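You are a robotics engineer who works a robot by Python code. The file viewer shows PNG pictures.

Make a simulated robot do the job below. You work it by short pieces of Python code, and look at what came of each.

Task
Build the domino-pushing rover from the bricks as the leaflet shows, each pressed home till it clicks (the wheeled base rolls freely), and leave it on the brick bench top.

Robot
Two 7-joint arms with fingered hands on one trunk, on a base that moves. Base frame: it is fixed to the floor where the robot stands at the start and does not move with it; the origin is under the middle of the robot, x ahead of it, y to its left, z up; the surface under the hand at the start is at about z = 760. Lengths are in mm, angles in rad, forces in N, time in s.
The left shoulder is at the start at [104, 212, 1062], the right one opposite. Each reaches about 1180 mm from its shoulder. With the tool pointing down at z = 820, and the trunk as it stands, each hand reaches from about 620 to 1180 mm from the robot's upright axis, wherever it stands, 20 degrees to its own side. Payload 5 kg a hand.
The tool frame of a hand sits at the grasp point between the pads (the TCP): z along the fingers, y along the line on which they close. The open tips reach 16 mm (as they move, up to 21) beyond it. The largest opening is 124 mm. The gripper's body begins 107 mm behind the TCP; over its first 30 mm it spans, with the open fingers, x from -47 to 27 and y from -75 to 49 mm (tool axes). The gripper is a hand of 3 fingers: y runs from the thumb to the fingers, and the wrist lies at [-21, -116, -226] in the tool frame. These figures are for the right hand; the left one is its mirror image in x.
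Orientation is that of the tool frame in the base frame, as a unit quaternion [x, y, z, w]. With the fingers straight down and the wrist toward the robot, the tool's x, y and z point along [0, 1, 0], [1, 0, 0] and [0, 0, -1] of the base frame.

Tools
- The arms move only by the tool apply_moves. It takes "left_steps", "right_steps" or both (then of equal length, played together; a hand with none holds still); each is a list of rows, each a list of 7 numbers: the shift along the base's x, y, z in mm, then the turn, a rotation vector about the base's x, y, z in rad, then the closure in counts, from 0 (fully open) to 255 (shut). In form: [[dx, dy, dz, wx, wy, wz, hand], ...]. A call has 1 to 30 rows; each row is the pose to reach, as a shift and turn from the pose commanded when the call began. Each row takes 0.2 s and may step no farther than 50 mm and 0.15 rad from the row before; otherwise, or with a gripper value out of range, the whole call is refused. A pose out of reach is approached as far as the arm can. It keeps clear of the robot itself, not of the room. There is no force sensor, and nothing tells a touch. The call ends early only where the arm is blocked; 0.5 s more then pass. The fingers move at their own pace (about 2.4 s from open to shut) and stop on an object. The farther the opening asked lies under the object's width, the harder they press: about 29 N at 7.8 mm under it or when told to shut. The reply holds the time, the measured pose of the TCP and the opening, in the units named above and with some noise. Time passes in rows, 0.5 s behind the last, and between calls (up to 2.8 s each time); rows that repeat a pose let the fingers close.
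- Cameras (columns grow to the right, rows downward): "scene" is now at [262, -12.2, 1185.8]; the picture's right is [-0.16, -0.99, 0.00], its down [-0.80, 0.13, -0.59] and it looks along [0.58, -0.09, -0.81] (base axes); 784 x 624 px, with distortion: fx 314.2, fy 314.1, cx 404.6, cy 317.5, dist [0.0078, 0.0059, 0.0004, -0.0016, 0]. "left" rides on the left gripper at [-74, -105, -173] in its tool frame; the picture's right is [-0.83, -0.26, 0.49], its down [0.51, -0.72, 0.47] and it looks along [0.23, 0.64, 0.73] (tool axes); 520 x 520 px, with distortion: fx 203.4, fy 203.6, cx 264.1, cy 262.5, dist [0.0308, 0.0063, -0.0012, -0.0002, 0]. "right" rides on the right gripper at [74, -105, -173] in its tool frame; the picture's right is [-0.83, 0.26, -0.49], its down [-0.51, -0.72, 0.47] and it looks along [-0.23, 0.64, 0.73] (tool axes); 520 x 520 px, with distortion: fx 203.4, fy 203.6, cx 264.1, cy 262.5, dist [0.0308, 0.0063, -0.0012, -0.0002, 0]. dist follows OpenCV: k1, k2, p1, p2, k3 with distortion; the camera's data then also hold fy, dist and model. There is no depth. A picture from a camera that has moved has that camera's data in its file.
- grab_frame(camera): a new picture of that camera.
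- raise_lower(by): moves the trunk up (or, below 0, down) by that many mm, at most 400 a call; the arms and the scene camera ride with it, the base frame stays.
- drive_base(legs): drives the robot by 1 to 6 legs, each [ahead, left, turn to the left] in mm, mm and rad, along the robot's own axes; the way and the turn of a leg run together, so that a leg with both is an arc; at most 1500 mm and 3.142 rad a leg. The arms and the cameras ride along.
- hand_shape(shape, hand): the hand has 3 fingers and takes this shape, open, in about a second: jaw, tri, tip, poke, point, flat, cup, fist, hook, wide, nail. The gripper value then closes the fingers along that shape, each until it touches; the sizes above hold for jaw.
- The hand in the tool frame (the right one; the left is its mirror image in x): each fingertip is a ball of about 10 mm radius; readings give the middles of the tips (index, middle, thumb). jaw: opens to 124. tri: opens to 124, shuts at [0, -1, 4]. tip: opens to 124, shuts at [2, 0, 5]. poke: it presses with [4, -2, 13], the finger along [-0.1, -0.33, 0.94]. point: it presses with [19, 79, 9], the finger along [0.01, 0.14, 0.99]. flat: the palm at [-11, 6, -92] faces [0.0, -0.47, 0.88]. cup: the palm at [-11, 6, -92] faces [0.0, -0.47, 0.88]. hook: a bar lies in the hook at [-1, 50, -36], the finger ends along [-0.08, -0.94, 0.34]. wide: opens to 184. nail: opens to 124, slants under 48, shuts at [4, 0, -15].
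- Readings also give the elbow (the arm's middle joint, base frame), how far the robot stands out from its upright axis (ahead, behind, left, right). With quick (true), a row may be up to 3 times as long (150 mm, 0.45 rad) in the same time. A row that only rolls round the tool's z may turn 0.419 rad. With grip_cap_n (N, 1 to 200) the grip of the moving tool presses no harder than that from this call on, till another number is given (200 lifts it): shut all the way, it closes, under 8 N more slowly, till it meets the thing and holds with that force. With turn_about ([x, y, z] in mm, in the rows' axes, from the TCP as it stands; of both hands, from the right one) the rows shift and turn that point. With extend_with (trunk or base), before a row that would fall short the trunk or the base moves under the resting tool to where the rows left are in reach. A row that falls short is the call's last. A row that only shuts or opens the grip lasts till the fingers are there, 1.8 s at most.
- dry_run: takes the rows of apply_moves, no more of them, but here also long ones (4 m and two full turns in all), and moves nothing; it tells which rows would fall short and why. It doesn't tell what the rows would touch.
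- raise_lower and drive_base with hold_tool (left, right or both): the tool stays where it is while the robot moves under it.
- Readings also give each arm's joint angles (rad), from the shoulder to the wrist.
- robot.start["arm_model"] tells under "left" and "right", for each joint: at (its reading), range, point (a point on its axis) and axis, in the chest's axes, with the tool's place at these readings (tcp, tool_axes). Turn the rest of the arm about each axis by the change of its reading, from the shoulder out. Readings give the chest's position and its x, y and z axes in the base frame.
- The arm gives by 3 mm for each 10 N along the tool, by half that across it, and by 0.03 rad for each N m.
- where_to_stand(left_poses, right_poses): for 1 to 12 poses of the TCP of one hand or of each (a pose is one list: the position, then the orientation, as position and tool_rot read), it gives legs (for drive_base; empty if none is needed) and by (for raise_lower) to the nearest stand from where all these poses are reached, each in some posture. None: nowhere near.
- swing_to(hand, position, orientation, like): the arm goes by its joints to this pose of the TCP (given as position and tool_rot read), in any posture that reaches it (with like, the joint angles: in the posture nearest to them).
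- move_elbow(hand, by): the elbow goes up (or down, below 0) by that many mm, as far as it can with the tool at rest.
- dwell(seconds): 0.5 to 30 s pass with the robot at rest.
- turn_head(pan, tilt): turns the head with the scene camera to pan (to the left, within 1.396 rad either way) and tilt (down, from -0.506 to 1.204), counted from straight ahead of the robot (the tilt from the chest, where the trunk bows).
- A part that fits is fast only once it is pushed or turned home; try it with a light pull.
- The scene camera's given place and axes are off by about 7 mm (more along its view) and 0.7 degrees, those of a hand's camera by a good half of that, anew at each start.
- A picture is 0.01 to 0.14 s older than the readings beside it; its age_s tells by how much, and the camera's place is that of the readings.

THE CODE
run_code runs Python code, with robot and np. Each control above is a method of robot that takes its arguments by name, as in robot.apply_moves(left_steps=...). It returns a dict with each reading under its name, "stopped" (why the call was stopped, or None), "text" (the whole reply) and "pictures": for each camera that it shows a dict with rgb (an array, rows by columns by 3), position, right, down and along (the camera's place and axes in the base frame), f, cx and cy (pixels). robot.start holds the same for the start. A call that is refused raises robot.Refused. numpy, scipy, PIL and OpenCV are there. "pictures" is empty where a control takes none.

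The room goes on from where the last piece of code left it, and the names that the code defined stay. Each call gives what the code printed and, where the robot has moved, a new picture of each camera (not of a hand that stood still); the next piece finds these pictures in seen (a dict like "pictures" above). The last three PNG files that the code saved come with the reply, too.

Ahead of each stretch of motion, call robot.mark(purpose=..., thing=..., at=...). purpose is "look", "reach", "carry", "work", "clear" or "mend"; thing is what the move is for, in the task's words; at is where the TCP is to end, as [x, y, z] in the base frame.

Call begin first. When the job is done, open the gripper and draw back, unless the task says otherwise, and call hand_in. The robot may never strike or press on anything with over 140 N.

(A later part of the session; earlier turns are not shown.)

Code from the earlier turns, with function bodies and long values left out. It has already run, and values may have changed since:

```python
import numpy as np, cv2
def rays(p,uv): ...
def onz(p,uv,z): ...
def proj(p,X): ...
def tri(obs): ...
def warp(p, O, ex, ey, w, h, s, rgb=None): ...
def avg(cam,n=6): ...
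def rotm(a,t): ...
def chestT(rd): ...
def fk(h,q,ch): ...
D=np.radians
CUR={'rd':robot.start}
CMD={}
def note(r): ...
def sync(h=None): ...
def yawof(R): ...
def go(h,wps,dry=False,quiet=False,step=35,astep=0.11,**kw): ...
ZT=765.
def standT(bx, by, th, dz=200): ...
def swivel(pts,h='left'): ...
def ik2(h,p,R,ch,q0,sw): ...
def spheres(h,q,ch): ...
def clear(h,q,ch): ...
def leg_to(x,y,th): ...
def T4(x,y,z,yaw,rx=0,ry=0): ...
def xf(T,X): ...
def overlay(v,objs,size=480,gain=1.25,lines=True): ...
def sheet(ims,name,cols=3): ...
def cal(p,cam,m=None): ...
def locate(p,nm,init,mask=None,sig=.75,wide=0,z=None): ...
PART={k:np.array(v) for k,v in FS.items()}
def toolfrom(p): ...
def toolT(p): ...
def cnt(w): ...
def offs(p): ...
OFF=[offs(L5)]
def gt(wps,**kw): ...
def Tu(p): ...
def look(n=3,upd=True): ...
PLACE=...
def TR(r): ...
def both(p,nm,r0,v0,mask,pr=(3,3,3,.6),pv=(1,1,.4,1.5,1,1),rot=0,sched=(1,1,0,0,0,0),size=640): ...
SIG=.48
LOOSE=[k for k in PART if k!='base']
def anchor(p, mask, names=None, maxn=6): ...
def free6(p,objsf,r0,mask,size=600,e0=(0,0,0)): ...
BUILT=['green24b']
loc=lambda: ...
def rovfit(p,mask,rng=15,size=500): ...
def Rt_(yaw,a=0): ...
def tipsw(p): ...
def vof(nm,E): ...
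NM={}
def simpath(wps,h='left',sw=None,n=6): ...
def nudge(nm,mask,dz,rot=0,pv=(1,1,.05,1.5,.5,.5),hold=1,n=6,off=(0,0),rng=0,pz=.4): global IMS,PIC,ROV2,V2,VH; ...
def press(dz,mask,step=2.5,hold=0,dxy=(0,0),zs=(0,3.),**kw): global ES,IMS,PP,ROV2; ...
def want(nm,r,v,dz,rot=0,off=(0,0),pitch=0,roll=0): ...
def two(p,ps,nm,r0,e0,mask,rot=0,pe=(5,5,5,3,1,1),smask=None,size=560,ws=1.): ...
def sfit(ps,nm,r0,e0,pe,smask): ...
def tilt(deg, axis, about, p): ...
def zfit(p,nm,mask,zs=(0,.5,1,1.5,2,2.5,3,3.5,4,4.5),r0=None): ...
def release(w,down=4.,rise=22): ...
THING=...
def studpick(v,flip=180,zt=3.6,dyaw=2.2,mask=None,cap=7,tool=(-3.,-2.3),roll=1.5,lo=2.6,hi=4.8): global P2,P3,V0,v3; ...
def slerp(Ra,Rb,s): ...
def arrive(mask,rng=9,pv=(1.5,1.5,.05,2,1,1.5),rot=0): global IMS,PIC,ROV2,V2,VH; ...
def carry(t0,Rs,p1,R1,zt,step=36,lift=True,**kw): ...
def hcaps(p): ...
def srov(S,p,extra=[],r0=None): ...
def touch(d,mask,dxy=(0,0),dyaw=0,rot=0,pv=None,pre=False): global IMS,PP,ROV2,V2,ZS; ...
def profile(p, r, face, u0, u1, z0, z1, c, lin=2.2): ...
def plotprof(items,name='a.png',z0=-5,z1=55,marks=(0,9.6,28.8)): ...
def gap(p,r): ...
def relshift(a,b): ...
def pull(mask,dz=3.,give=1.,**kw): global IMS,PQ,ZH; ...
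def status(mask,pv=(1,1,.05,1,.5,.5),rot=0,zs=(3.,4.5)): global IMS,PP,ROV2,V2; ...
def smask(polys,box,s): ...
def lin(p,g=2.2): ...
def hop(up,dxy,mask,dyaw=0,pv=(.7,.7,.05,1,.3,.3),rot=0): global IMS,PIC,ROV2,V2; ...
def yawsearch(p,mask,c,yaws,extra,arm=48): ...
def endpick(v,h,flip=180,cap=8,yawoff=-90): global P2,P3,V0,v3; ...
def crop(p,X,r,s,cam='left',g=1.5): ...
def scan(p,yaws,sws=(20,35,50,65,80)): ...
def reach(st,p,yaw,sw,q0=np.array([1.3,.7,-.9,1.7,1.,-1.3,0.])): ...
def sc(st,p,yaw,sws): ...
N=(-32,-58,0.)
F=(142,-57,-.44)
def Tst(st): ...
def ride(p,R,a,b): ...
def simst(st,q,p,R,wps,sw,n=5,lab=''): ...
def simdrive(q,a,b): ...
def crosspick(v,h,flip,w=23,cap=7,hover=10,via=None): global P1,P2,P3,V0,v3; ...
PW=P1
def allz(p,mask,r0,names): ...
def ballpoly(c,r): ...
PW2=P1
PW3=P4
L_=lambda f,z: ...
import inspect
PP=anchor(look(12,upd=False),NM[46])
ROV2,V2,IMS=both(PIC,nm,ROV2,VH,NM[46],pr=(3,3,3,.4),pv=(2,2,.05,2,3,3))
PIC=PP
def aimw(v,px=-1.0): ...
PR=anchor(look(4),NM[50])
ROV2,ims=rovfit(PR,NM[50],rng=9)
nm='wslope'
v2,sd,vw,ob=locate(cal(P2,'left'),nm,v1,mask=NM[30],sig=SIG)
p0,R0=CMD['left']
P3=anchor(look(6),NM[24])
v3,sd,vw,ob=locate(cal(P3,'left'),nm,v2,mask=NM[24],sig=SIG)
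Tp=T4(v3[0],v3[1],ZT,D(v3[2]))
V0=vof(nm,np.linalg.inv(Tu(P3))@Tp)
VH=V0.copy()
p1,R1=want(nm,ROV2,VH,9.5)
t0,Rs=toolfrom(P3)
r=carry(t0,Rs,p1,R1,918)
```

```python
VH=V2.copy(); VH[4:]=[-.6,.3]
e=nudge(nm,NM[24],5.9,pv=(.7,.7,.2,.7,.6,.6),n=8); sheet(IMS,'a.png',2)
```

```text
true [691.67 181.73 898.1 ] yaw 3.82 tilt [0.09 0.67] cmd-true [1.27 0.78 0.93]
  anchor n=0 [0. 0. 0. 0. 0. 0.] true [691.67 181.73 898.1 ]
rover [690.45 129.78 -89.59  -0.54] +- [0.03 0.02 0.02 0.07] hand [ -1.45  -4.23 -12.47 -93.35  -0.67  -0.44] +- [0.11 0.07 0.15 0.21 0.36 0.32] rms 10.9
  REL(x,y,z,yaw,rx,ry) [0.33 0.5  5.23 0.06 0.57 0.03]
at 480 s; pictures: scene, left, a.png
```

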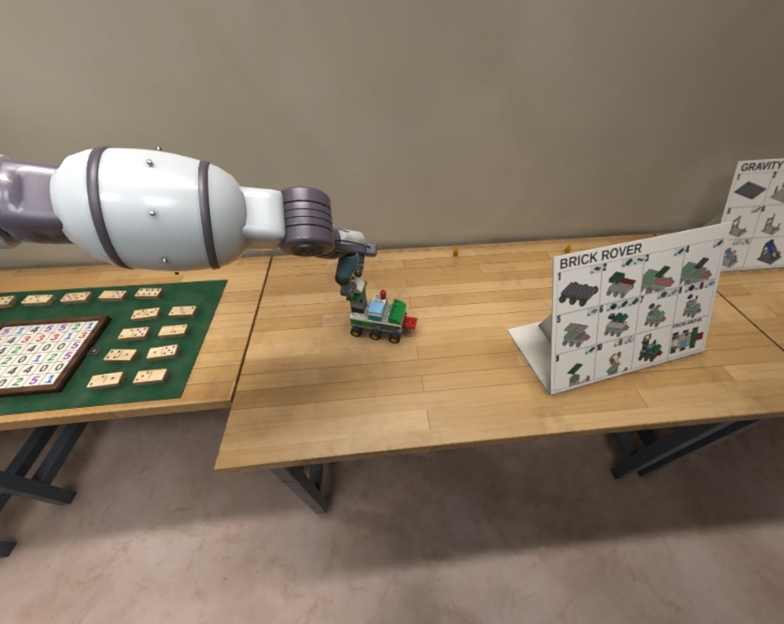

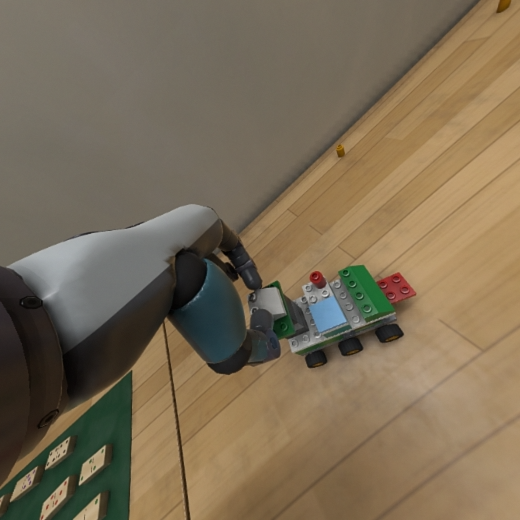

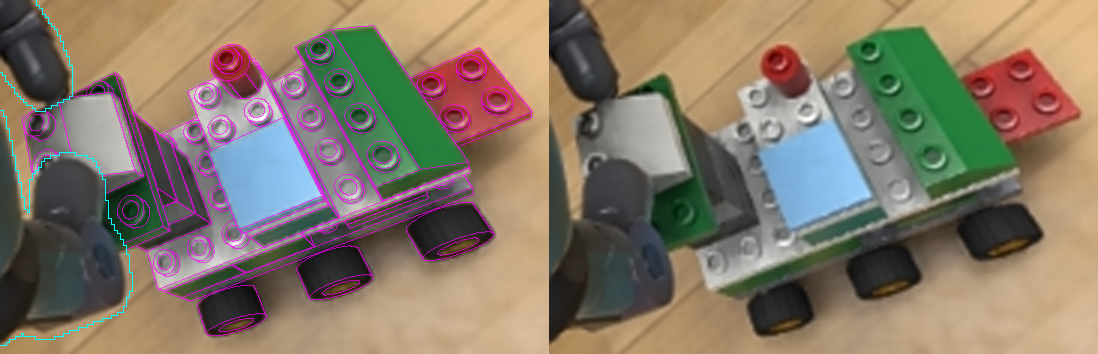

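```python
touch(4.2,NM[24],dxy=(-0.3,-0.65),pre=True,pv=(.5,.5,.4,.7,.7,.6)); print(CUR['rd']['left_fingertips'])
```

```text
true [691.88 182.16 896.17] yaw 3.81 tilt [0.18 0.65] cmd-true [ 0.4   0.65 -1.34]
  anchor n=0 [0. 0. 0. 0. 0. 0.] true [691.88 182.16 896.17]
rover [691.32 129.34 -89.52  -0.36] +- [0.03 0.02 0.02 0.07] hand [ -1.35  -4.47 -12.2  -93.83  -1.94  -1.02] +- [0.13 0.08 0.19 0.21 0.34 0.28] rms 10.9
  REL(x,y,z,yaw,rx,ry) [-0.09  0.15  3.39 -0.51  1.32 -1.22]
   force about -2 N
rover [691.22 129.33 -89.54  -0.09] SEAT wslope [-0.28  0.17  3.   -0.39  0.09 -0.05] +- [0.06 0.07 0.02 0.22 0.1  0.1 ] rms 11.0
rover [691.22 129.33 -89.51  -0.1 ] SEAT wslope [ 0.25 -0.71  4.5  -0.07  0.06 -0.05] +- [0.06 0.06 0.02 0.21 0.1  0.1 ] rms 11.0
[[-4.1, 22.2, -14.1], [13.0, -2.9, -71.5], [-3.2, -23.9, -17.0]]
at 482 s; pictures: scene, a.png
```

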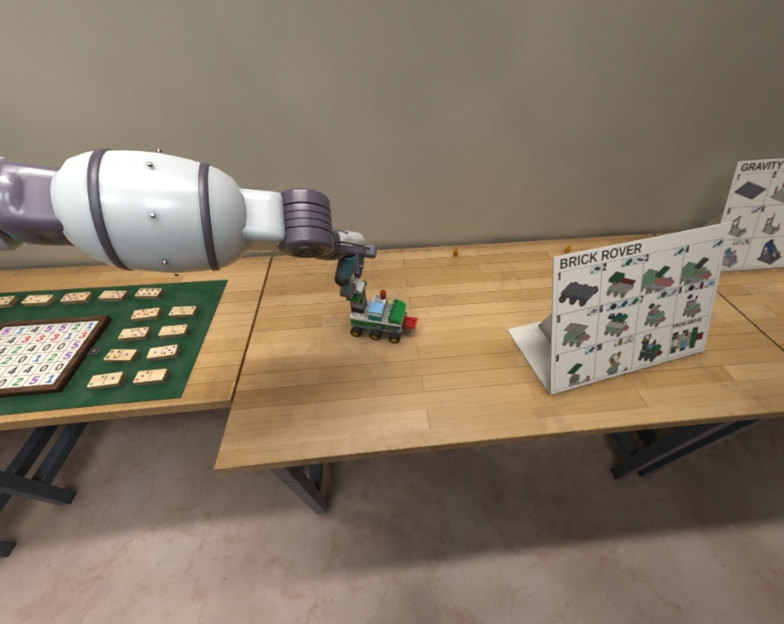

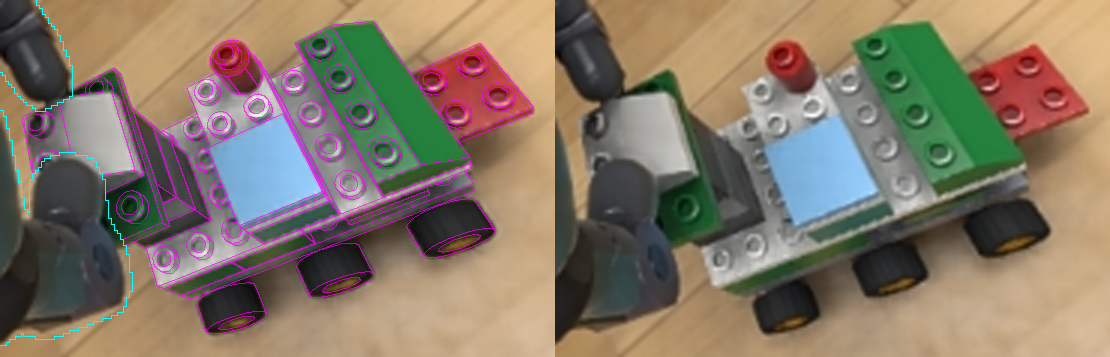

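```python
robot.mark(purpose='work',thing=THING[nm],at=[692.,182.,892.5])
press(10.5,NM[24],2.1,hold=1,grip_cap_n=15); zfit(PP,nm,NM[24]); x,ii=free6(PP,loc(),ROV2,NM[24]); sheet(IMS,'a.png',2)
```

```text
true [691.77 181.66 890.62] yaw 3.78 tilt [0.34 0.61] cmd-true [ 0.51  1.14 -6.3 ]
  anchor n=0 [0. 0. 0. 0. 0. 0.] true [691.77 181.66 890.62]
  roll search [(0.196, 0.0), (0.255, 1.5), (0.293, -1.5), (0.375, 3.0)]
rover [691.51 129.09 -89.36   0.67] SEAT wslope [-0.05 -0.04 -0.12  0.01  0.24 -0.21] +- [0.04 0.04 0.1  0.15 0.21 0.24] rms 10.6
rover [691.48 129.08 -89.35   0.71] SEAT wslope [-0.05 -0.04 -0.06  0.    0.25 -0.29] +- [0.04 0.04 0.1  0.15 0.21 0.24] rms 10.7
   hand z 890.62, force about 14 N, w 24.7 tips [[-4.2, 22.1, -14.4], [13.0, -2.9, -71.5], [-3.7, -23.9, -16.8]]
   zfit [0.2  0.24 0.31 0.38 0.46 0.52 0.57 0.61 0.64 0.67] -> -0.75
rover x,y,yaw,dz,roll,pitch [691.48 128.94 -89.42   0.95   0.11  -0.2 ] rms 12.3
at 484 s; pictures: scene, left, a.png
```

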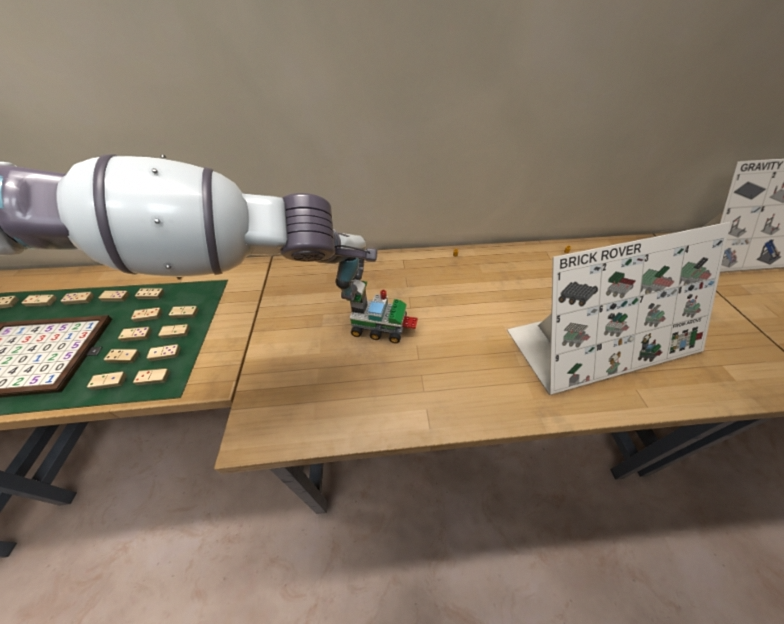

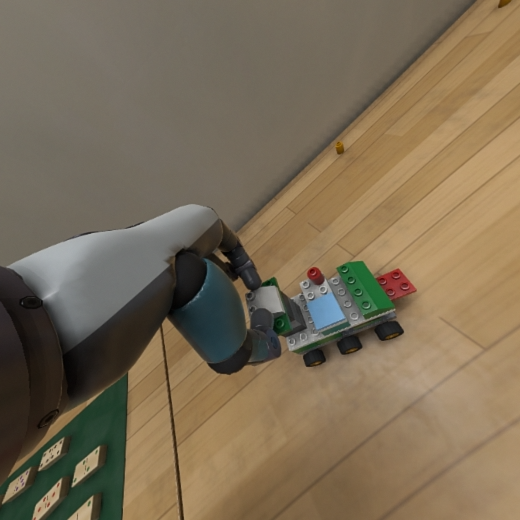

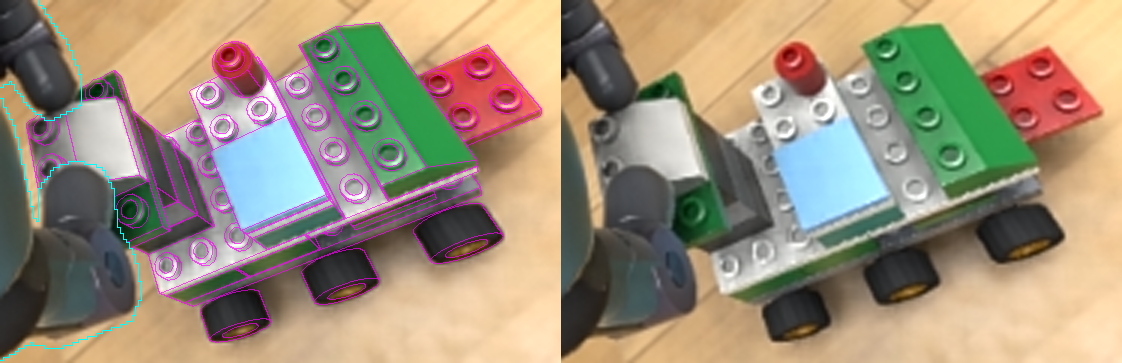

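```python
BUILT.append(nm)
robot.mark(purpose='work',thing=THING[nm],at=[692.,182.,896.])
x=pull(NM[24],dz=5,give=1.8,grip_cap_n=11); zq=free6(PQ,loc(),x[:4],NM[24],e0=x[3:]); sheet(IMS,'a.png',1); print(CUR['rd']['left_fingertips'],CUR['rd']['left_width'])
```

```text
true [691.08 182.43 895.82] yaw 3.96 tilt [0.12 0.64] cmd-true [1.21 0.37 0.7 ]
  anchor n=0 [0. 0. 0. 0. 0. 0.] true [691.08 182.43 895.82]
  roll search [(0.26, -4.5), (0.279, -3.0), (0.299, -6.0), (0.362, -1.5)]
rover x,y,yaw,dz,roll,pitch [690.49 134.9  -89.27   1.5   -0.03   2.31] rms 10.9
   hand rose 3.4 over its seat height; part rose 3.4
rover x,y,yaw,dz,roll,pitch [690.51 134.91 -89.28   1.47  -0.03   2.31] rms 10.9
[[-5.1, 21.6, -13.8], [13.0, -2.9, -71.5], [-3.6, -23.7, -16.2]] 22.7
at 485 s; pictures: scene, left, a.png
```

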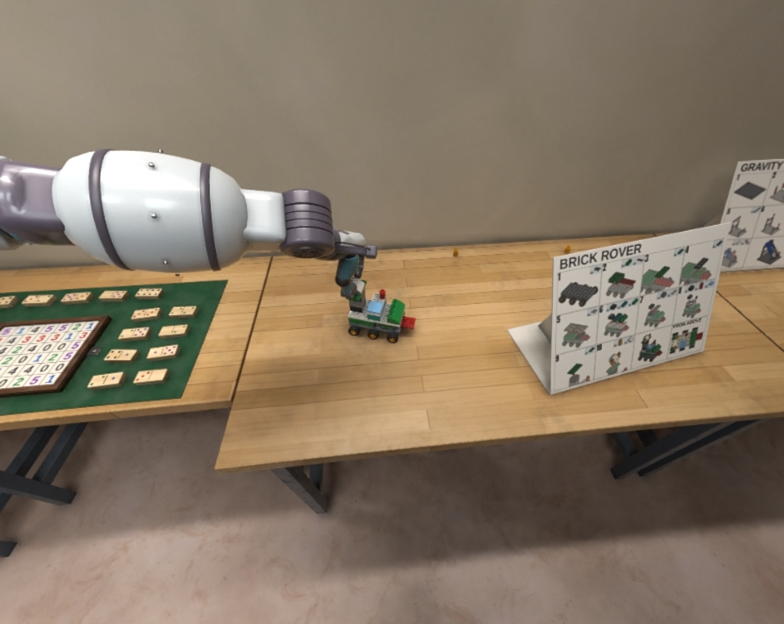

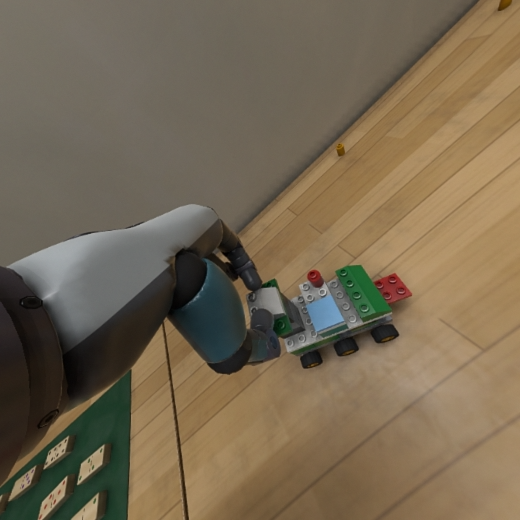

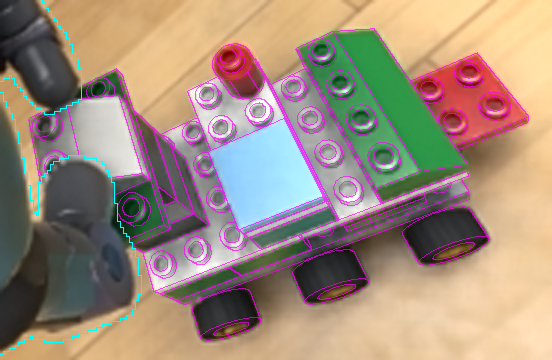

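```python
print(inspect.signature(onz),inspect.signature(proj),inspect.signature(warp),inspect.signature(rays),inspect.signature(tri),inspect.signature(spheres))
NBv=np.array([0.953,0.303]); NBv/=np.linalg.norm(NBv); TBv=np.array([-NBv[1],NBv[0]])
def rect(p,z,n0,n1,t0,t1,s=3):
    nn,tt=np.meshgrid(np.arange(n1,n0,-1/s),np.arange(t1,t0,-1/s),indexing='ij')
    X=np.c_[(nn[...,None]*NBv+tt[...,None]*TBv).reshape(-1,2),np.full(nn.size,z)]
    uv=proj(p,X).reshape(nn.shape+(2,)).astype(np.float32)
    return cv2.remap(np.asarray(p['rgb'],np.float32),uv[...,0],uv[...,1],cv2.INTER_CUBIC)
S=avg('scene',8)
from PIL import Image
outs=[]
for p in [cal(S,'scene'),cal(PQ,'left'),cal(PR,'left'),cal(PW,'left'),cal(PW2,'left'),cal(PW3,'left')]:
    print(np.round(p['position']))
    im=np.clip(rect(p,ZT,930,1060,-760,-180,2)*1.4,0,255).astype(np.uint8).copy()
    for n in range(940,1060,20): cv2.line(im,(0,int((1060-n)*2)),(25,int((1060-n)*2)),(255,0,0),1); cv2.putText(im,str(n),(28,int((1060-n)*2)+4),0,.4,(255,0,0))
    outs.append(im)
Image.fromarray(np.vstack(outs)).save('a.png')
print([ (np.array(PART[k][:2])@NBv,np.array(PART[k][:2])@TBv) for k in ('y1','y2')])
```

```text
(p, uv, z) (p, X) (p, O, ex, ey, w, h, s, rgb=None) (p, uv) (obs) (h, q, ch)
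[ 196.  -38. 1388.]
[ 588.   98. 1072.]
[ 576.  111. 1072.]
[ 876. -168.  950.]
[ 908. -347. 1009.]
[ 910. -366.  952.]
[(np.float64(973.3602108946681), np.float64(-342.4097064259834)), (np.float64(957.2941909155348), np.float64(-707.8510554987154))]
at 485 s; pictures: a.png
```

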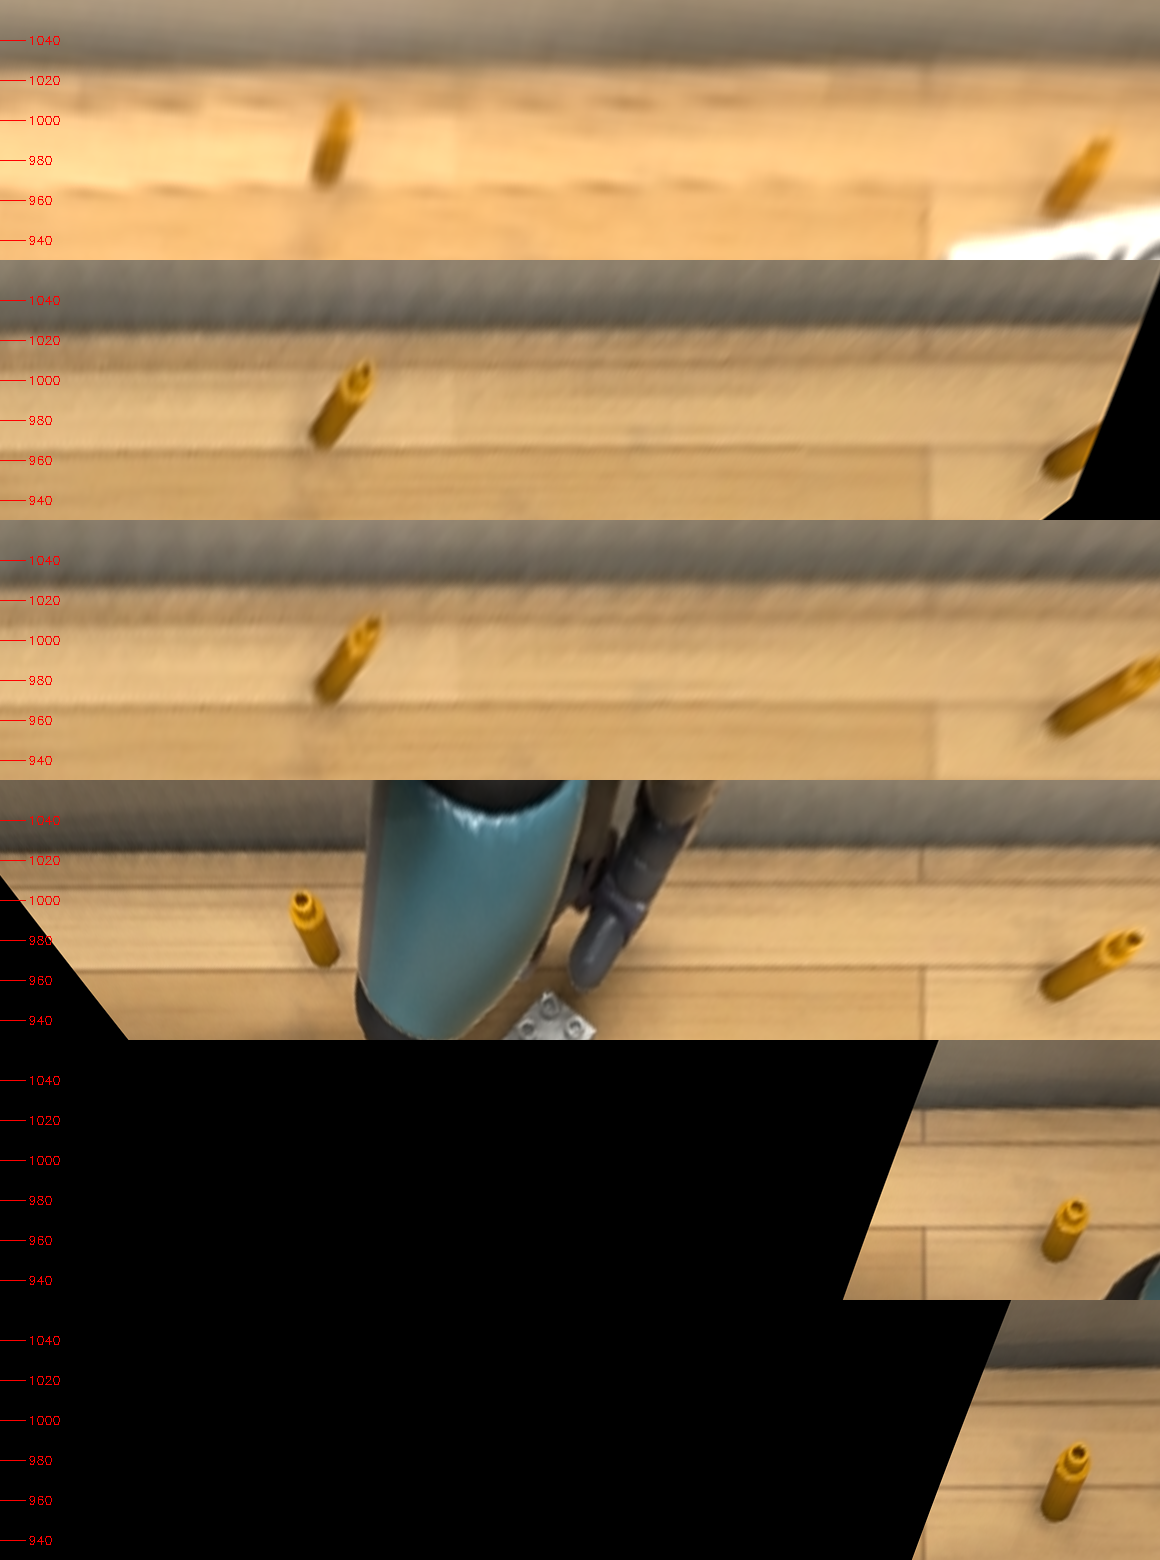

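```python
rd=CUR['rd']; q=np.array(rd['left_joint angles']); ch=chestT(rd); s=spheres('left',q,ch); Tt=toolT(PQ)
print(np.round(np.c_[xf(np.linalg.inv(Tt),s[:,:3]),s[:,3]]))
def RL(yaw,lean,a=1.5): return Rt_(yaw,a)@rotm([0,1,0],D(lean))
def wallc(p,R,w=20):
    ty=w/2+10
    pts=[(-4,ty,-14,10.5),(-4,ty+25,-24,12.5),(-4,ty/2+42,-60,14),(0,40,-100,22),(13,25,-42,13),(13,45,-70,14),(13,-3,-71,12),(47,49,-107,0),(47,-75,-107,0),(-27,49,-107,0),(21,-116,-226,50),(37,-60,-159,10)]
    P_=np.array(pts,float); X=p+P_[:,:3]@R.T; return 1025-(X[:,:2]@NBv+P_[:,3])
PIN=np.array([-3.6,-1.,-3.7])
for k in ('y1','y2'):
  for yaw in (-30,-45,-60,-75):
    for lean in (0,8,12,15):
        R=RL(yaw,lean); p=np.r_[PART[k][:2],ZT+15.7]-R@PIN; c=wallc(p,R); print(k,yaw,lean,np.round(c).astype(int))
```

```text
[[ 128. -562. -360.   68.]
 [ 219. -484. -356.   68.]
 [ 309. -405. -353.   68.]
 [ 382. -342. -350.   68.]
 [  21. -116. -226.   58.]
 [  78. -152. -246.   55.]
 [ 161. -204. -274.   97.]
 [ 249. -259. -304.   58.]
 [ 314. -300. -327.   60.]
 [  -0.   45.   -1.   14.]
 [  -0.  -40.   -1.   14.]
 [   4.   60.  -46.   22.]
 [   4.   45.  -86.   32.]
 [  -0.  -55.  -41.   18.]
 [  -0.  -35.  -91.   32.]
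 [  10.  -15. -131.   45.]
 [  15.  -60. -171.   42.]
 [ -74. -105. -174.   25.]
 [ -40. -125. -201.   20.]]
y1 -30 0 [ 27   9   3   1  10  -4  30 -18  66  37  65  54]
y1 -30 8 [29 11  9 11 14  3 37 -7 77 47 88 70]
y1 -30 12 [29 12 12 16 16  6 41 -1 83 52 99 79]
y1 -30 15 [ 29  13  14  20  17   9  43   4  87  56 108  85]
y1 -45 0 [ 32  19  14   9  12   3  27 -15  42  51  35  35]
y1 -45 8 [33 21 21 21 17 11 35 -2 55 63 63 54]
y1 -45 12 [34 22 25 27 20 15 39  5 62 69 77 64]
y1 -45 15 [34 23 27 31 22 18 43 10 67 74 87 72]
y1 -60 0 [37 30 27 18 17 12 24 -8 19 64  3 15]
y1 -60 8 [38 33 35 31 22 21 34  7 33 78 34 37]
y1 -60 12 [39 34 38 38 25 26 38 14 41 85 49 48]
y1 -60 15 [40 35 41 42 27 29 42 20 46 90 60 56]
y1 -75 0 [ 42  42  40  28  23  23  23   3  -2  77 -28  -2]
y1 -75 8 [44 44 48 41 29 32 32 18 12 91  3 20]
y1 -75 12 [45 46 52 48 32 37 37 26 20 98 18 31]
y1 -75 15 [ 45  47  55  53  34  41  41  32  26 103  30  40]
y2 -30 0 [44 25 19 17 26 12 46 -2 82 53 81 70]
y2 -30 8 [ 45  27  25  27  30  19  53  10  93  64 104  87]
y2 -30 12 [ 45  28  28  32  32  22  57  15  99  69 115  95]
y2 -30 15 [ 45  29  30  36  33  25  59  20 103  72 124 101]
y2 -45 0 [48 35 30 25 28 19 43  1 58 67 51 51]
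y2 -45 8 [49 37 37 37 33 27 51 14 71 79 79 70]
y2 -45 12 [50 38 41 43 36 31 55 21 78 85 93 80]
y2 -45 15 [ 50  39  43  47  38  34  59  26  83  90 103  88]
y2 -60 0 [53 46 43 34 33 28 40  8 35 80 20 32]
y2 -60 8 [55 49 51 47 39 37 50 23 49 94 50 53]
y2 -60 12 [ 55  50  54  54  41  42  54  30  57 101  65  64]
y2 -60 15 [ 56  51  57  58  43  45  58  36  63 106  77  72]
y2 -75 0 [ 59  58  56  44  39  39  39  19  14  93 -12  14]
y2 -75 8 [ 60  61  64  57  45  49  48  34  28 107  19  36]
y2 -75 12 [ 61  62  68  64  48  53  53  42  36 114  34  47]
y2 -75 15 [ 61  63  71  69  50  57  57  48  42 119  46  56]
at 485 s; pictures: none, as the robot has not moved
```

```python
RV=np.array([691.5,129.5,-89.4,0])
def pickpose(xy,yaw,lean,z=15.7):
    R=RL(yaw,lean); return np.r_[xy[:2],ZT+z]-R@PIN,R
def placepose(k,yaw,lean,dz=0,r=RV):
    R=RL(yaw,lean); return xf(TR(r),np.array(PLACE[k])+[0,0,15.7+dz])-R@PIN,R
p0,R0=CMD['left']; sw=swivel(fk('left',q,ch)[2]); print(sw,rd['robot x, y, heading'],PLACE['y1'],PLACE['y2'])
pk,Rk=pickpose(PART['y1'],-55,12); pl,Rl=placepose('y1',20,12); pl2,Rl2=placepose('y2',-45,12)
for s_ in (sw,70,45):
    print('sw',s_)
    simst(N,q,p0,R0,[(p0+[0,0,25],None),(pk+[-10,0,60],Rk),(pk,Rk),(pk+[-10,0,60],Rk),(pl+[0,0,25],Rl),(pl,Rl),(pl2+[0,0,30],Rl2),(pl2,Rl2)],s_)
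```

```text
100.74776274241393 [-31.3, -64.2, 0.005] (-40.0, 24, 99.19999999999999) (-40.0, -24, 99.19999999999999)
sw 100.74776274241393
    [692. 183. 922.] True [ 2.07  1.01 -1.87  2.02  0.83 -1.1   1.33] sw 100 leaf/wall/bench/rover [326. 214. 310. 186.]
    [1025.  -30.  832.] False [ 1.8  -0.03 -1.49  0.16  1.9  -0.78 -1.07] sw 73 leaf/wall/bench/rover [207.   9. 235. 115.]
    [1035.  -30.  772.] False [ 1.68  0.06 -1.38  0.36  1.7  -0.71 -0.96] sw 77 leaf/wall/bench/rover [212.  17. 160.  47.]
    [1025.  -30.  832.] False [ 1.79 -0.03 -1.34  0.16  1.75 -0.79 -1.06] sw -79 leaf/wall/bench/rover [206.   9. 175.  58.]
    [715. 174. 919.] False [ 1.88 -0.07 -1.37  0.06  0.84 -1.52  0.52] sw -102 leaf/wall/bench/rover [212. -35. 253. 133.]
    [715. 174. 894.] False [ 1.84 -0.07 -1.14  0.06  0.6  -1.49  0.54] sw -116 leaf/wall/bench/rover [214. -16. 271. 152.]
    [671. 172. 924.] False [ 1.84  0.19 -0.33  0.06  0.88 -1.57 -1.14] sw -159 leaf/wall/bench/rover [253. -33. 287. 158.]
    [671. 172. 894.] False [ 1.8   0.19 -0.14  0.06  0.72 -1.53 -1.17] sw -169 leaf/wall/bench/rover [420. -32. 260. 143.]
sw 70
    [692. 183. 922.] True [ 1.35  0.94 -0.97  2.02  0.69 -1.4   0.99] sw 71 leaf/wall/bench/rover [326. 214. 244. 186.]
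    [1025.  -30.  832.] False [ 1.77 -0.04 -1.05  0.16  1.47 -0.81 -1.06] sw 49 leaf/wall/bench/rover [206.   9. 222.  76.]
    [1035.  -30.  772.] False [ 1.68  0.06 -1.36  0.36  1.68 -0.71 -0.96] sw 76 leaf/wall/bench/rover [212.  17. 160.  47.]
    [1025.  -30.  832.] False [ 1.79 -0.03 -1.34  0.16  1.75 -0.79 -1.06] sw -79 leaf/wall/bench/rover [206.   9. 175.  58.]
    [715. 174. 919.] False [ 1.88 -0.07 -1.37  0.06  0.84 -1.52  0.52] sw -102 leaf/wall/bench/rover [212. -35. 253. 133.]
    [715. 174. 894.] False [ 1.84 -0.07 -1.14  0.06  0.6  -1.49  0.54] sw -116 leaf/wall/bench/rover [214. -16. 271. 152.]
    [671. 172. 924.] False [ 1.84  0.19 -0.33  0.06  0.88 -1.57 -1.14] sw -159 leaf/wall/bench/rover [253. -33. 287. 158.]
    [671. 172. 894.] False [ 1.8   0.19 -0.14  0.06  0.72 -1.53 -1.17] sw -169 leaf/wall/bench/rover [420. -32. 260. 143.]
sw 45
    [692. 183. 922.] True [ 1.    0.65 -0.44  2.02  0.48 -1.63  0.66] sw 45 leaf/wall/bench/rover [326. 214. 103. 184.]
    [1025.  -30.  832.] False [ 1.75 -0.06 -0.68  0.14  1.11 -0.84 -1.08] sw -142 leaf/wall/bench/rover [206.   9. 118.  52.]
    [1035.  -30.  772.] False [ 1.71 -0.07 -1.28  0.09  1.76 -0.74 -1.16] sw -108 leaf/wall/bench/rover [189.  15. 162.  67.]
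    [1025.  -30.  832.] False [ 1.79 -0.03 -1.36  0.16  1.78 -0.79 -1.06] sw -73 leaf/wall/bench/rover [191.   9. 176.  77.]
    [715. 174. 919.] False [ 1.88 -0.07 -1.38  0.06  0.86 -1.52  0.52] sw -101 leaf/wall/bench/rover [212. -35. 252. 133.]
    [715. 174. 894.] False [ 1.84 -0.07 -1.14  0.06  0.6  -1.49  0.54] sw -116 leaf/wall/bench/rover [214. -16. 271. 152.]
    [671. 172. 924.] False [ 1.84  0.19 -0.33  0.06  0.88 -1.57 -1.14] sw -159 leaf/wall/bench/rover [253. -33. 287. 158.]
    [671. 172. 894.] False [ 1.8   0.19 -0.14  0.06  0.72 -1.53 -1.17] sw -169 leaf/wall/bench/rover [420. -32. 260. 143.]
at 485 s; pictures: none, as the robot has not moved
```

```python
print(rd['stands out'], onz(cal(S,'scene'),np.array([[215,468.],[784,412.]]),ZT)[:,:2]@NBv)
def tryp(st,poses,sws=(100,80,60,40)):
    ch=standT(*st); out=[]
    for p,R in poses:
        best=None
        for s_ in sws:
            for q0 in ([2.0,1.0,-1.85,2.0,.75,-1.05,1.3],[1.8,.5,-1.5,1.2,1.6,-.7,-.7],[1.2,.6,-.8,1.6,.7,-1.3,.5]):
                qq,ok=ik2('left',p,R,ch,np.array(q0),s_)
                if ok:
                    c=clear('left',qq,ch); best=(s_,np.round(qq,2),np.round(c)); break
            if best: break
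        out.append(best)
    return out
pk2,Rk2=pickpose(PART['y2'],-55,12)
for st in [N,F,(100,-58,0),(140,-58,0),(120,-20,0),(140,-57,-.2),(150,-100,0),(150,-100,.15)]:
    print(st,'n=%.0f'%(np.array(st[:2])@NBv))
    for lab,o in zip(('y1','far20','near-45','y2'),tryp(st,[(pk+[-10,0,50],Rk),(pl,Rl),(pl2,Rl2),(pk2+[-10,0,50],Rk2)])): print('    ',lab,o)
```

```text
[799.0, 260.0, 680.0, 794.0] [385.61 387.85]
(-32, -58, 0.0) n=-48
     y1 None
     far20 (100, array([ 2.01,  0.81, -1.85,  1.91,  0.77, -1.46,  1.54]), array([242., 196., 299.]))
     near-45 (100, array([ 2.01,  1.09, -1.87,  2.01,  1.01, -0.69,  0.34]), array([323., 275., 299.]))
     y2 None
(142, -57, -0.44) n=118
     y1 (100, array([ 1.79,  1.13, -1.7 ,  1.66,  1.08, -0.59,  0.2 ]), array([241.,   8., 227.]))
     far20 None
     near-45 None
     y2 (100, array([ 1.86,  0.35, -1.77,  0.87,  1.32, -0.61,  0.13]), array([114.,  24., 227.]))
(100, -58, 0) n=78
     y1 (100, array([ 1.88,  0.44, -1.8 ,  1.2 ,  1.45, -0.56, -0.18]), array([241.,   8., 227.]))
     far20 (100, array([ 1.98,  0.93, -1.87,  2.25,  0.7 , -1.62,  1.69]), array([242., 196., 299.]))
     near-45 (100, array([ 2.1 ,  1.26, -2.03,  2.33,  0.77, -0.74,  0.56]), array([323., 275., 299.]))
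     y2 None
(140, -58, 0) n=116
     y1 (100, array([ 1.89,  0.5 , -1.81,  1.36,  1.3 , -0.57, -0.01]), array([241.,   8., 227.]))
     far20 (100, array([ 1.97,  0.96, -1.88,  2.34,  0.68, -1.67,  1.74]), array([242., 196., 299.]))
     near-45 (100, array([ 2.08,  1.32, -2.03,  2.42,  0.71, -0.78,  0.59]), array([323., 275., 299.]))
     y2 None
(120, -20, 0) n=108
     y1 (100, array([ 1.89,  0.41, -1.81,  1.26,  1.34, -0.57, -0.03]), array([241.,   8., 227.]))
     far20 (100, array([ 2.02,  0.84, -1.92,  2.28,  0.73, -1.67,  1.8 ]), array([242., 196., 299.]))
     near-45 (100, array([ 2.07,  1.2 , -2.01,  2.39,  0.67, -0.82,  0.69]), array([323., 275., 299.]))
     y2 None
(140, -57, -0.2) n=116
     y1 (100, array([ 1.87,  0.78, -1.79,  1.5 ,  1.18, -0.58,  0.11]), array([241.,   8., 227.]))
     far20 (100, array([ 1.97,  1.22, -1.91,  2.44,  0.64, -1.69,  1.77]), array([242., 196., 299.]))
     near-45 None
     y2 (100, array([ 1.82, -0.13, -1.81,  0.36,  1.7 , -0.61, -0.33]), array([ 72.,  24., 227.]))
(150, -100, 0) n=113
     y1 (100, array([ 1.89,  0.58, -1.81,  1.41,  1.32, -0.56, -0.05]), array([241.,   8., 227.]))
     far20 (100, array([ 1.98,  1.07, -1.9 ,  2.37,  0.64, -1.62,  1.68]), array([242., 196., 299.]))
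     near-45 (100, array([ 2.1 ,  1.43, -2.05,  2.42,  0.79, -0.72,  0.44]), array([323., 275., 299.]))
     y2 None
(150, -100, 0.15) n=113
     y1 (100, array([ 1.89,  0.37, -1.82,  1.29,  1.43, -0.56, -0.17]), array([241.,   8., 227.]))
     far20 (100, array([ 1.98,  0.88, -1.88,  2.29,  0.66, -1.6 ,  1.65]), array([242., 196., 299.]))
     near-45 (100, array([ 2.02,  1.22, -1.94,  2.35,  0.82, -0.73,  0.43]), array([323., 275., 299.]))
     y2 None
at 485 s; pictures: none, as the robot has not moved
```

```python
G=(85,-60,0.)
pu=p0+[0,0,27]
q1,_,_=simst(N,q,p0,R0,[(pu,None)],100); simdrive(q1,N,G); pg,Rg=ride(pu,R0,N,G)
hov=pk+[0,0,17]
simst(G,q1,pg,Rg,[(np.r_[pg[:2]*.5+hov[:2]*.5,885],slerp(Rg,Rk,.6)),(hov+[-12,-4,30],Rk),(hov,Rk),(pk,Rk),(pk+[-12,-4,45],Rk),(np.r_[pk[:2]*.5+pl[:2]*.5,925],slerp(Rk,Rl,.5)),(pl+[0,0,28],Rl),(pl,Rl)],100)
for t in np.linspace(0,1,6):
    a=np.r_[pg[:2]*.5+hov[:2]*.5,885]; print(np.round(wallc(a*(1-t)+(hov+[-12,-4,30])*t,slerp(slerp(Rg,Rk,.6),Rk,t))))
print(np.round(wallc(pk,Rk)))
```

```text
[692. 183. 924.] True [ 2.07  1.01 -1.87  2.02  0.83 -1.1   1.32] sw 100 leaf/wall/bench/rover [326. 214. 311. 186.]
   drive: min [301. 103. 332.   5.] end [301. 103. 332.  46.]
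    [922.  75. 885.] True [ 1.98  0.75 -1.82  1.66  1.   -0.74  0.62] sw 100 leaf/wall/bench/rover [252.  50. 290. 160.]
    [1023.  -34.  819.] True [ 1.87  0.41 -1.78  1.14  1.49 -0.57 -0.24] sw 99 leaf/wall/bench/rover [234.  11. 224. 114.]
    [1035.  -30.  789.] True [ 1.82  0.38 -1.76  1.05  1.54 -0.55 -0.34] sw 98 leaf/wall/bench/rover [240.  -2. 194.  95.]
    [1035.  -30.  772.] True [ 1.81  0.36 -1.8   1.02  1.57 -0.51 -0.36] sw 100 leaf/wall/bench/rover [255.  -2. 177.  85.]
    [1023.  -34.  817.] True [ 1.88  0.41 -1.82  1.14  1.52 -0.54 -0.24] sw 101 leaf/wall/bench/rover [237.   1. 186.  91.]
    [875.  72. 925.] True [ 2.05  0.75 -1.84  1.85  0.82 -1.06  1.  ] sw 100 leaf/wall/bench/rover [198.  25. 243. 121.]
    [715. 174. 922.] True [ 2.07  0.92 -1.9   2.23  0.77 -1.6   1.67] sw 100 leaf/wall/bench/rover [206. 107. 327. 191.]
    [715. 174. 894.] True [ 2.03  0.91 -1.92  2.21  0.72 -1.58  1.7 ] sw 101 leaf/wall/bench/rover [242. 196. 299. 169.]
[104.  87.  85.  87.  89.  79. 112.  69. 150. 124. 161. 144.]
[ 93.  78.  77.  79.  78.  69. 100.  59. 132. 118. 144. 129.]
[ 82.  69.  69.  71.  67.  60.  88.  50. 114. 112. 126. 113.]
[ 72.  60.  62.  63.  57.  52.  75.  41.  96. 105. 108.  97.]
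[61. 51. 54. 55. 46. 43. 63. 32. 78. 99. 90. 82.]
[50. 43. 46. 47. 36. 35. 51. 24. 60. 92. 71. 66.]
[37. 30. 34. 34. 23. 22. 39. 11. 48. 80. 59. 53.]
at 485 s; pictures: none, as the robot has not moved
```

```python
robot.mark(purpose='clear',thing=THING[nm],at=[float(x) for x in pu])
r=go('left',[(p0+[0,0,-4.2],None,None,7),(p0+[0,0,-3.6],None,cnt(34)),(p0+[0,0,8],None,None,9),(pu,None,None,14)],quiet=True)
PR=anchor(look(4),NM[43]); ROV2,ims=rovfit(PR,NM[43]|NM[30],rng=9); zfit(PR,nm,NM[43]|NM[30],zs=(-1,-.5,0,.5,1,1.5,2,3)); sheet(ims,'a.png',1)
```

```text
true [691.77 183.18 924.04] yaw 3.90 tilt [0.14 0.71] cmd-true [ 0.52 -0.37 -0.51]
  anchor n=0 [0. 0. 0. 0. 0. 0.] true [691.77 183.18 924.04]
  roll search [(0.195, 0.0), (0.308, -3.0), (0.411, 3.0), (0.452, -6.0)]
rover [690.87 129.63 -89.3    0.38] rms 10.6
   zfit [0.2  0.16 0.14 0.17 0.23 0.29 0.36 0.45] -> -0.05
at 487 s; pictures: scene, left, a.png
```

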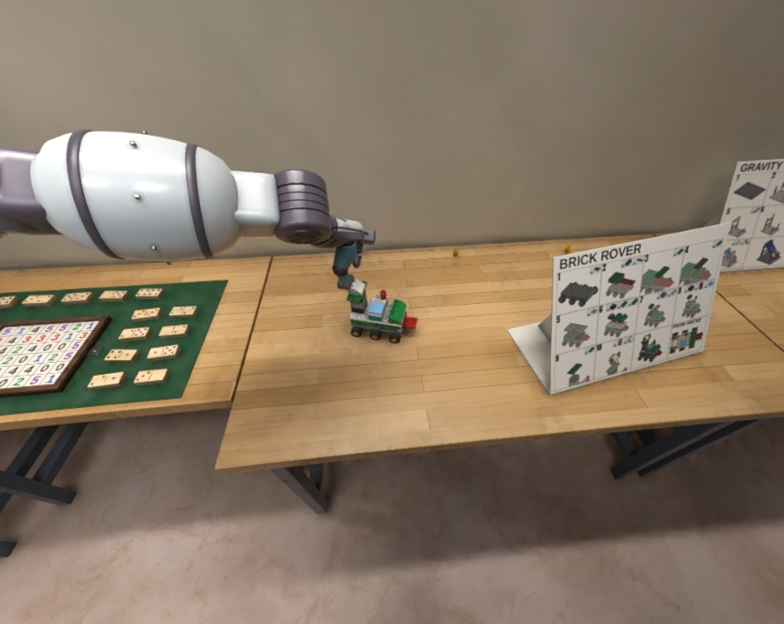

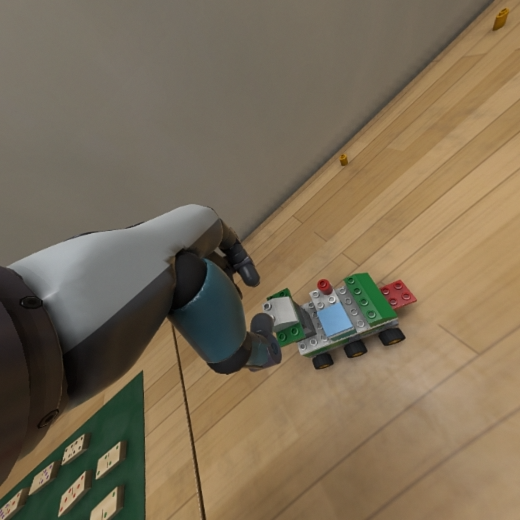

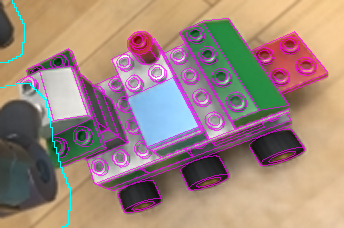

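```python
rd=CUR['rd']; print(rd['right_position'],rd['right_elbow'],rd['stands out'])
qr=np.array(rd['right_joint angles'])
for st in (N,G,F):
    ch_=standT(*st); s=spheres('right',qr,ch_); print(st,np.round(clear('right',qr,ch_)),'n max %.0f'%((s[:,:2]@NBv+s[:,3]).max()),'zmin %.0f'%((s[:,2]-s[:,3]).min()))
```

```text
[667.9, -746.2, 1039.0] [60.2, -743.9, 1186.8] [804.0, 260.0, 683.0, 794.0]
(-32, -58, 0.0) [172. 543. 351.] n max 467 zmin 1007
(85, -60, 0.0) [150. 432. 351.] n max 578 zmin 1007
(142, -57, -0.44) [453. 805. 351.] n max 205 zmin 1007
at 487 s; pictures: none, as the robot has not moved
```

```python
nm='y1'
robot.mark(purpose='reach',thing=THING[nm],at=[float(x) for x in pk])
r=robot.drive_base(legs=[leg_to(*G)]); note(r); sync(); print(r['stopped'],CUR['rd']['robot x, y, heading'],CMD['left'][0])
PD=look(4)
pg,Rg=toolfrom(PD)
v1,sd,vw,ob=locate(cal(PD,'left'),nm,np.array(PART[nm],float),mask=NM[43],sig=SIG); print(v1,sd); ims=[overlay(vw,ob,400,1.3)]
hov=pk+[0,0,17]
W=[(np.r_[pg[:2]*.5+hov[:2]*.5,885],slerp(Rg,Rk,.6),cnt(21),34),(hov+[-12,-4,30],Rk,None,30),(hov,Rk,None,14)]
r=gt(W+[(pk,Rk,None)],dry=True); print(r['text'][:120]); sheet(ims,'a.png',1)
```

```text
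None [81.3, -52.4, 0.002] [805.7 181.  923.4]
  true [805.72 180.95 923.66] yaw 3.47 tilt [0.17 0.65] cmd-true [-0.02  0.05 -0.26]
[1031.25  -32.85   -1.87] [0.2  0.14 2.24]
16 every row is in reach
left fingertips at the last pose, as now bent (base frame): [[1046.0, -55.0, 785.0], [1034.0, -24.0, 830.0], [1016.0, -9.0, 786.0]]
every row is in reach
left fingertips at the last pose, as now bent (base frame): [[1046.0, -55.0, 785.0], [1034.0, -24.
at 489 s; pictures: scene, right, left, a.png
```

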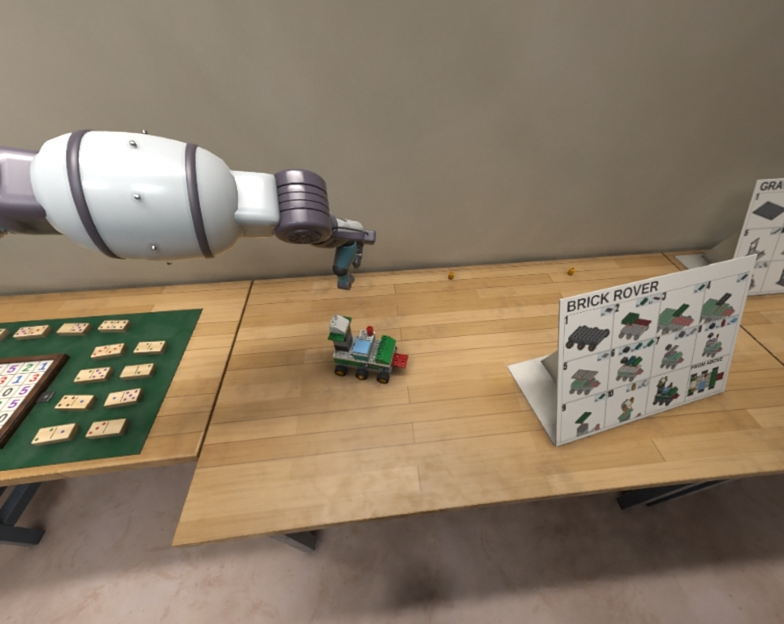

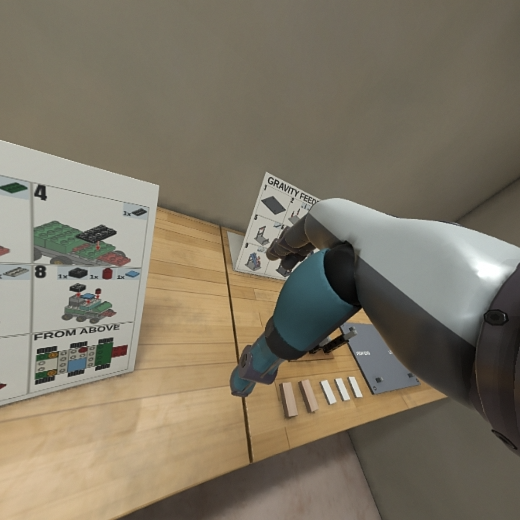

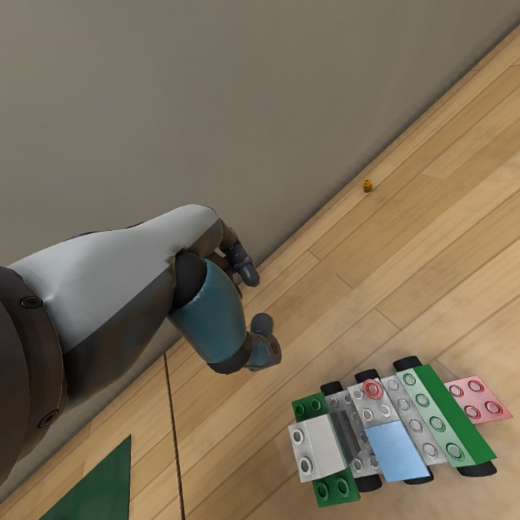

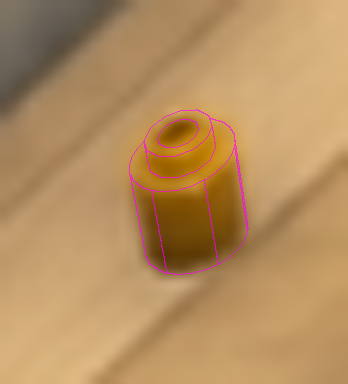

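```python
PRt=avg('right',8); im=np.asarray(PRt['rgb'],np.float32)[300:410,0:150]
im=cv2.resize(np.clip(im*1.3,0,255).astype(np.uint8),None,fx=6,fy=6,interpolation=cv2.INTER_CUBIC); Image.fromarray(im).save('b.png')
pk,Rk=pickpose(v1,-55,12); hov=pk+[0,0,17]
W=[(np.r_[pg[:2]*.5+hov[:2]*.5,885],slerp(Rg,Rk,.6),cnt(21),34),(hov+[-12,-4,30],Rk,None,30),(hov,Rk,None,14)]
r=gt(W); print(r['stopped'])
P1=look(6)
v2,sd,vw,ob=locate(cal(P1,'left'),nm,v1,mask=NM[25],sig=SIG); print(v2,sd)
print(xf(np.linalg.inv(T4(v2[0],v2[1],ZT,D(-55))),tipsw(P1)))
sheet([overlay(vw,ob,450,1.3),overlay(vw,ob,450,1.3,lines=False)],'a.png',2)
```

```text
left t 492.7 pos [1036.8  -29.8  789.4] err [1.45 1.42 0.92] yaw -55.3 rerr(deg) [ 0.15 -0.09 -0.27] w 21.2 q [ 1.84  0.35 -1.84  1.01  1.63 -0.5  -0.37] elb [600.7, 287.5, 1167.6] tips [[-5.2, 21.7, -14.1], [13.0, -4.7, -57.6], [-3.4, -21.8, -15.6]]
None
  true [1037.18  -29.49  789.09] yaw -55.24 tilt [10.74  5.64] cmd-true [-1.82 -1.73 -0.61]
[1033.25  -30.97    4.75] [0.19 0.17 3.15]
[[ 22.37  -4.07  43.47]
 [-21.16  -2.45  44.16]]
at 493 s; pictures: scene, left, b.png, a.png
```

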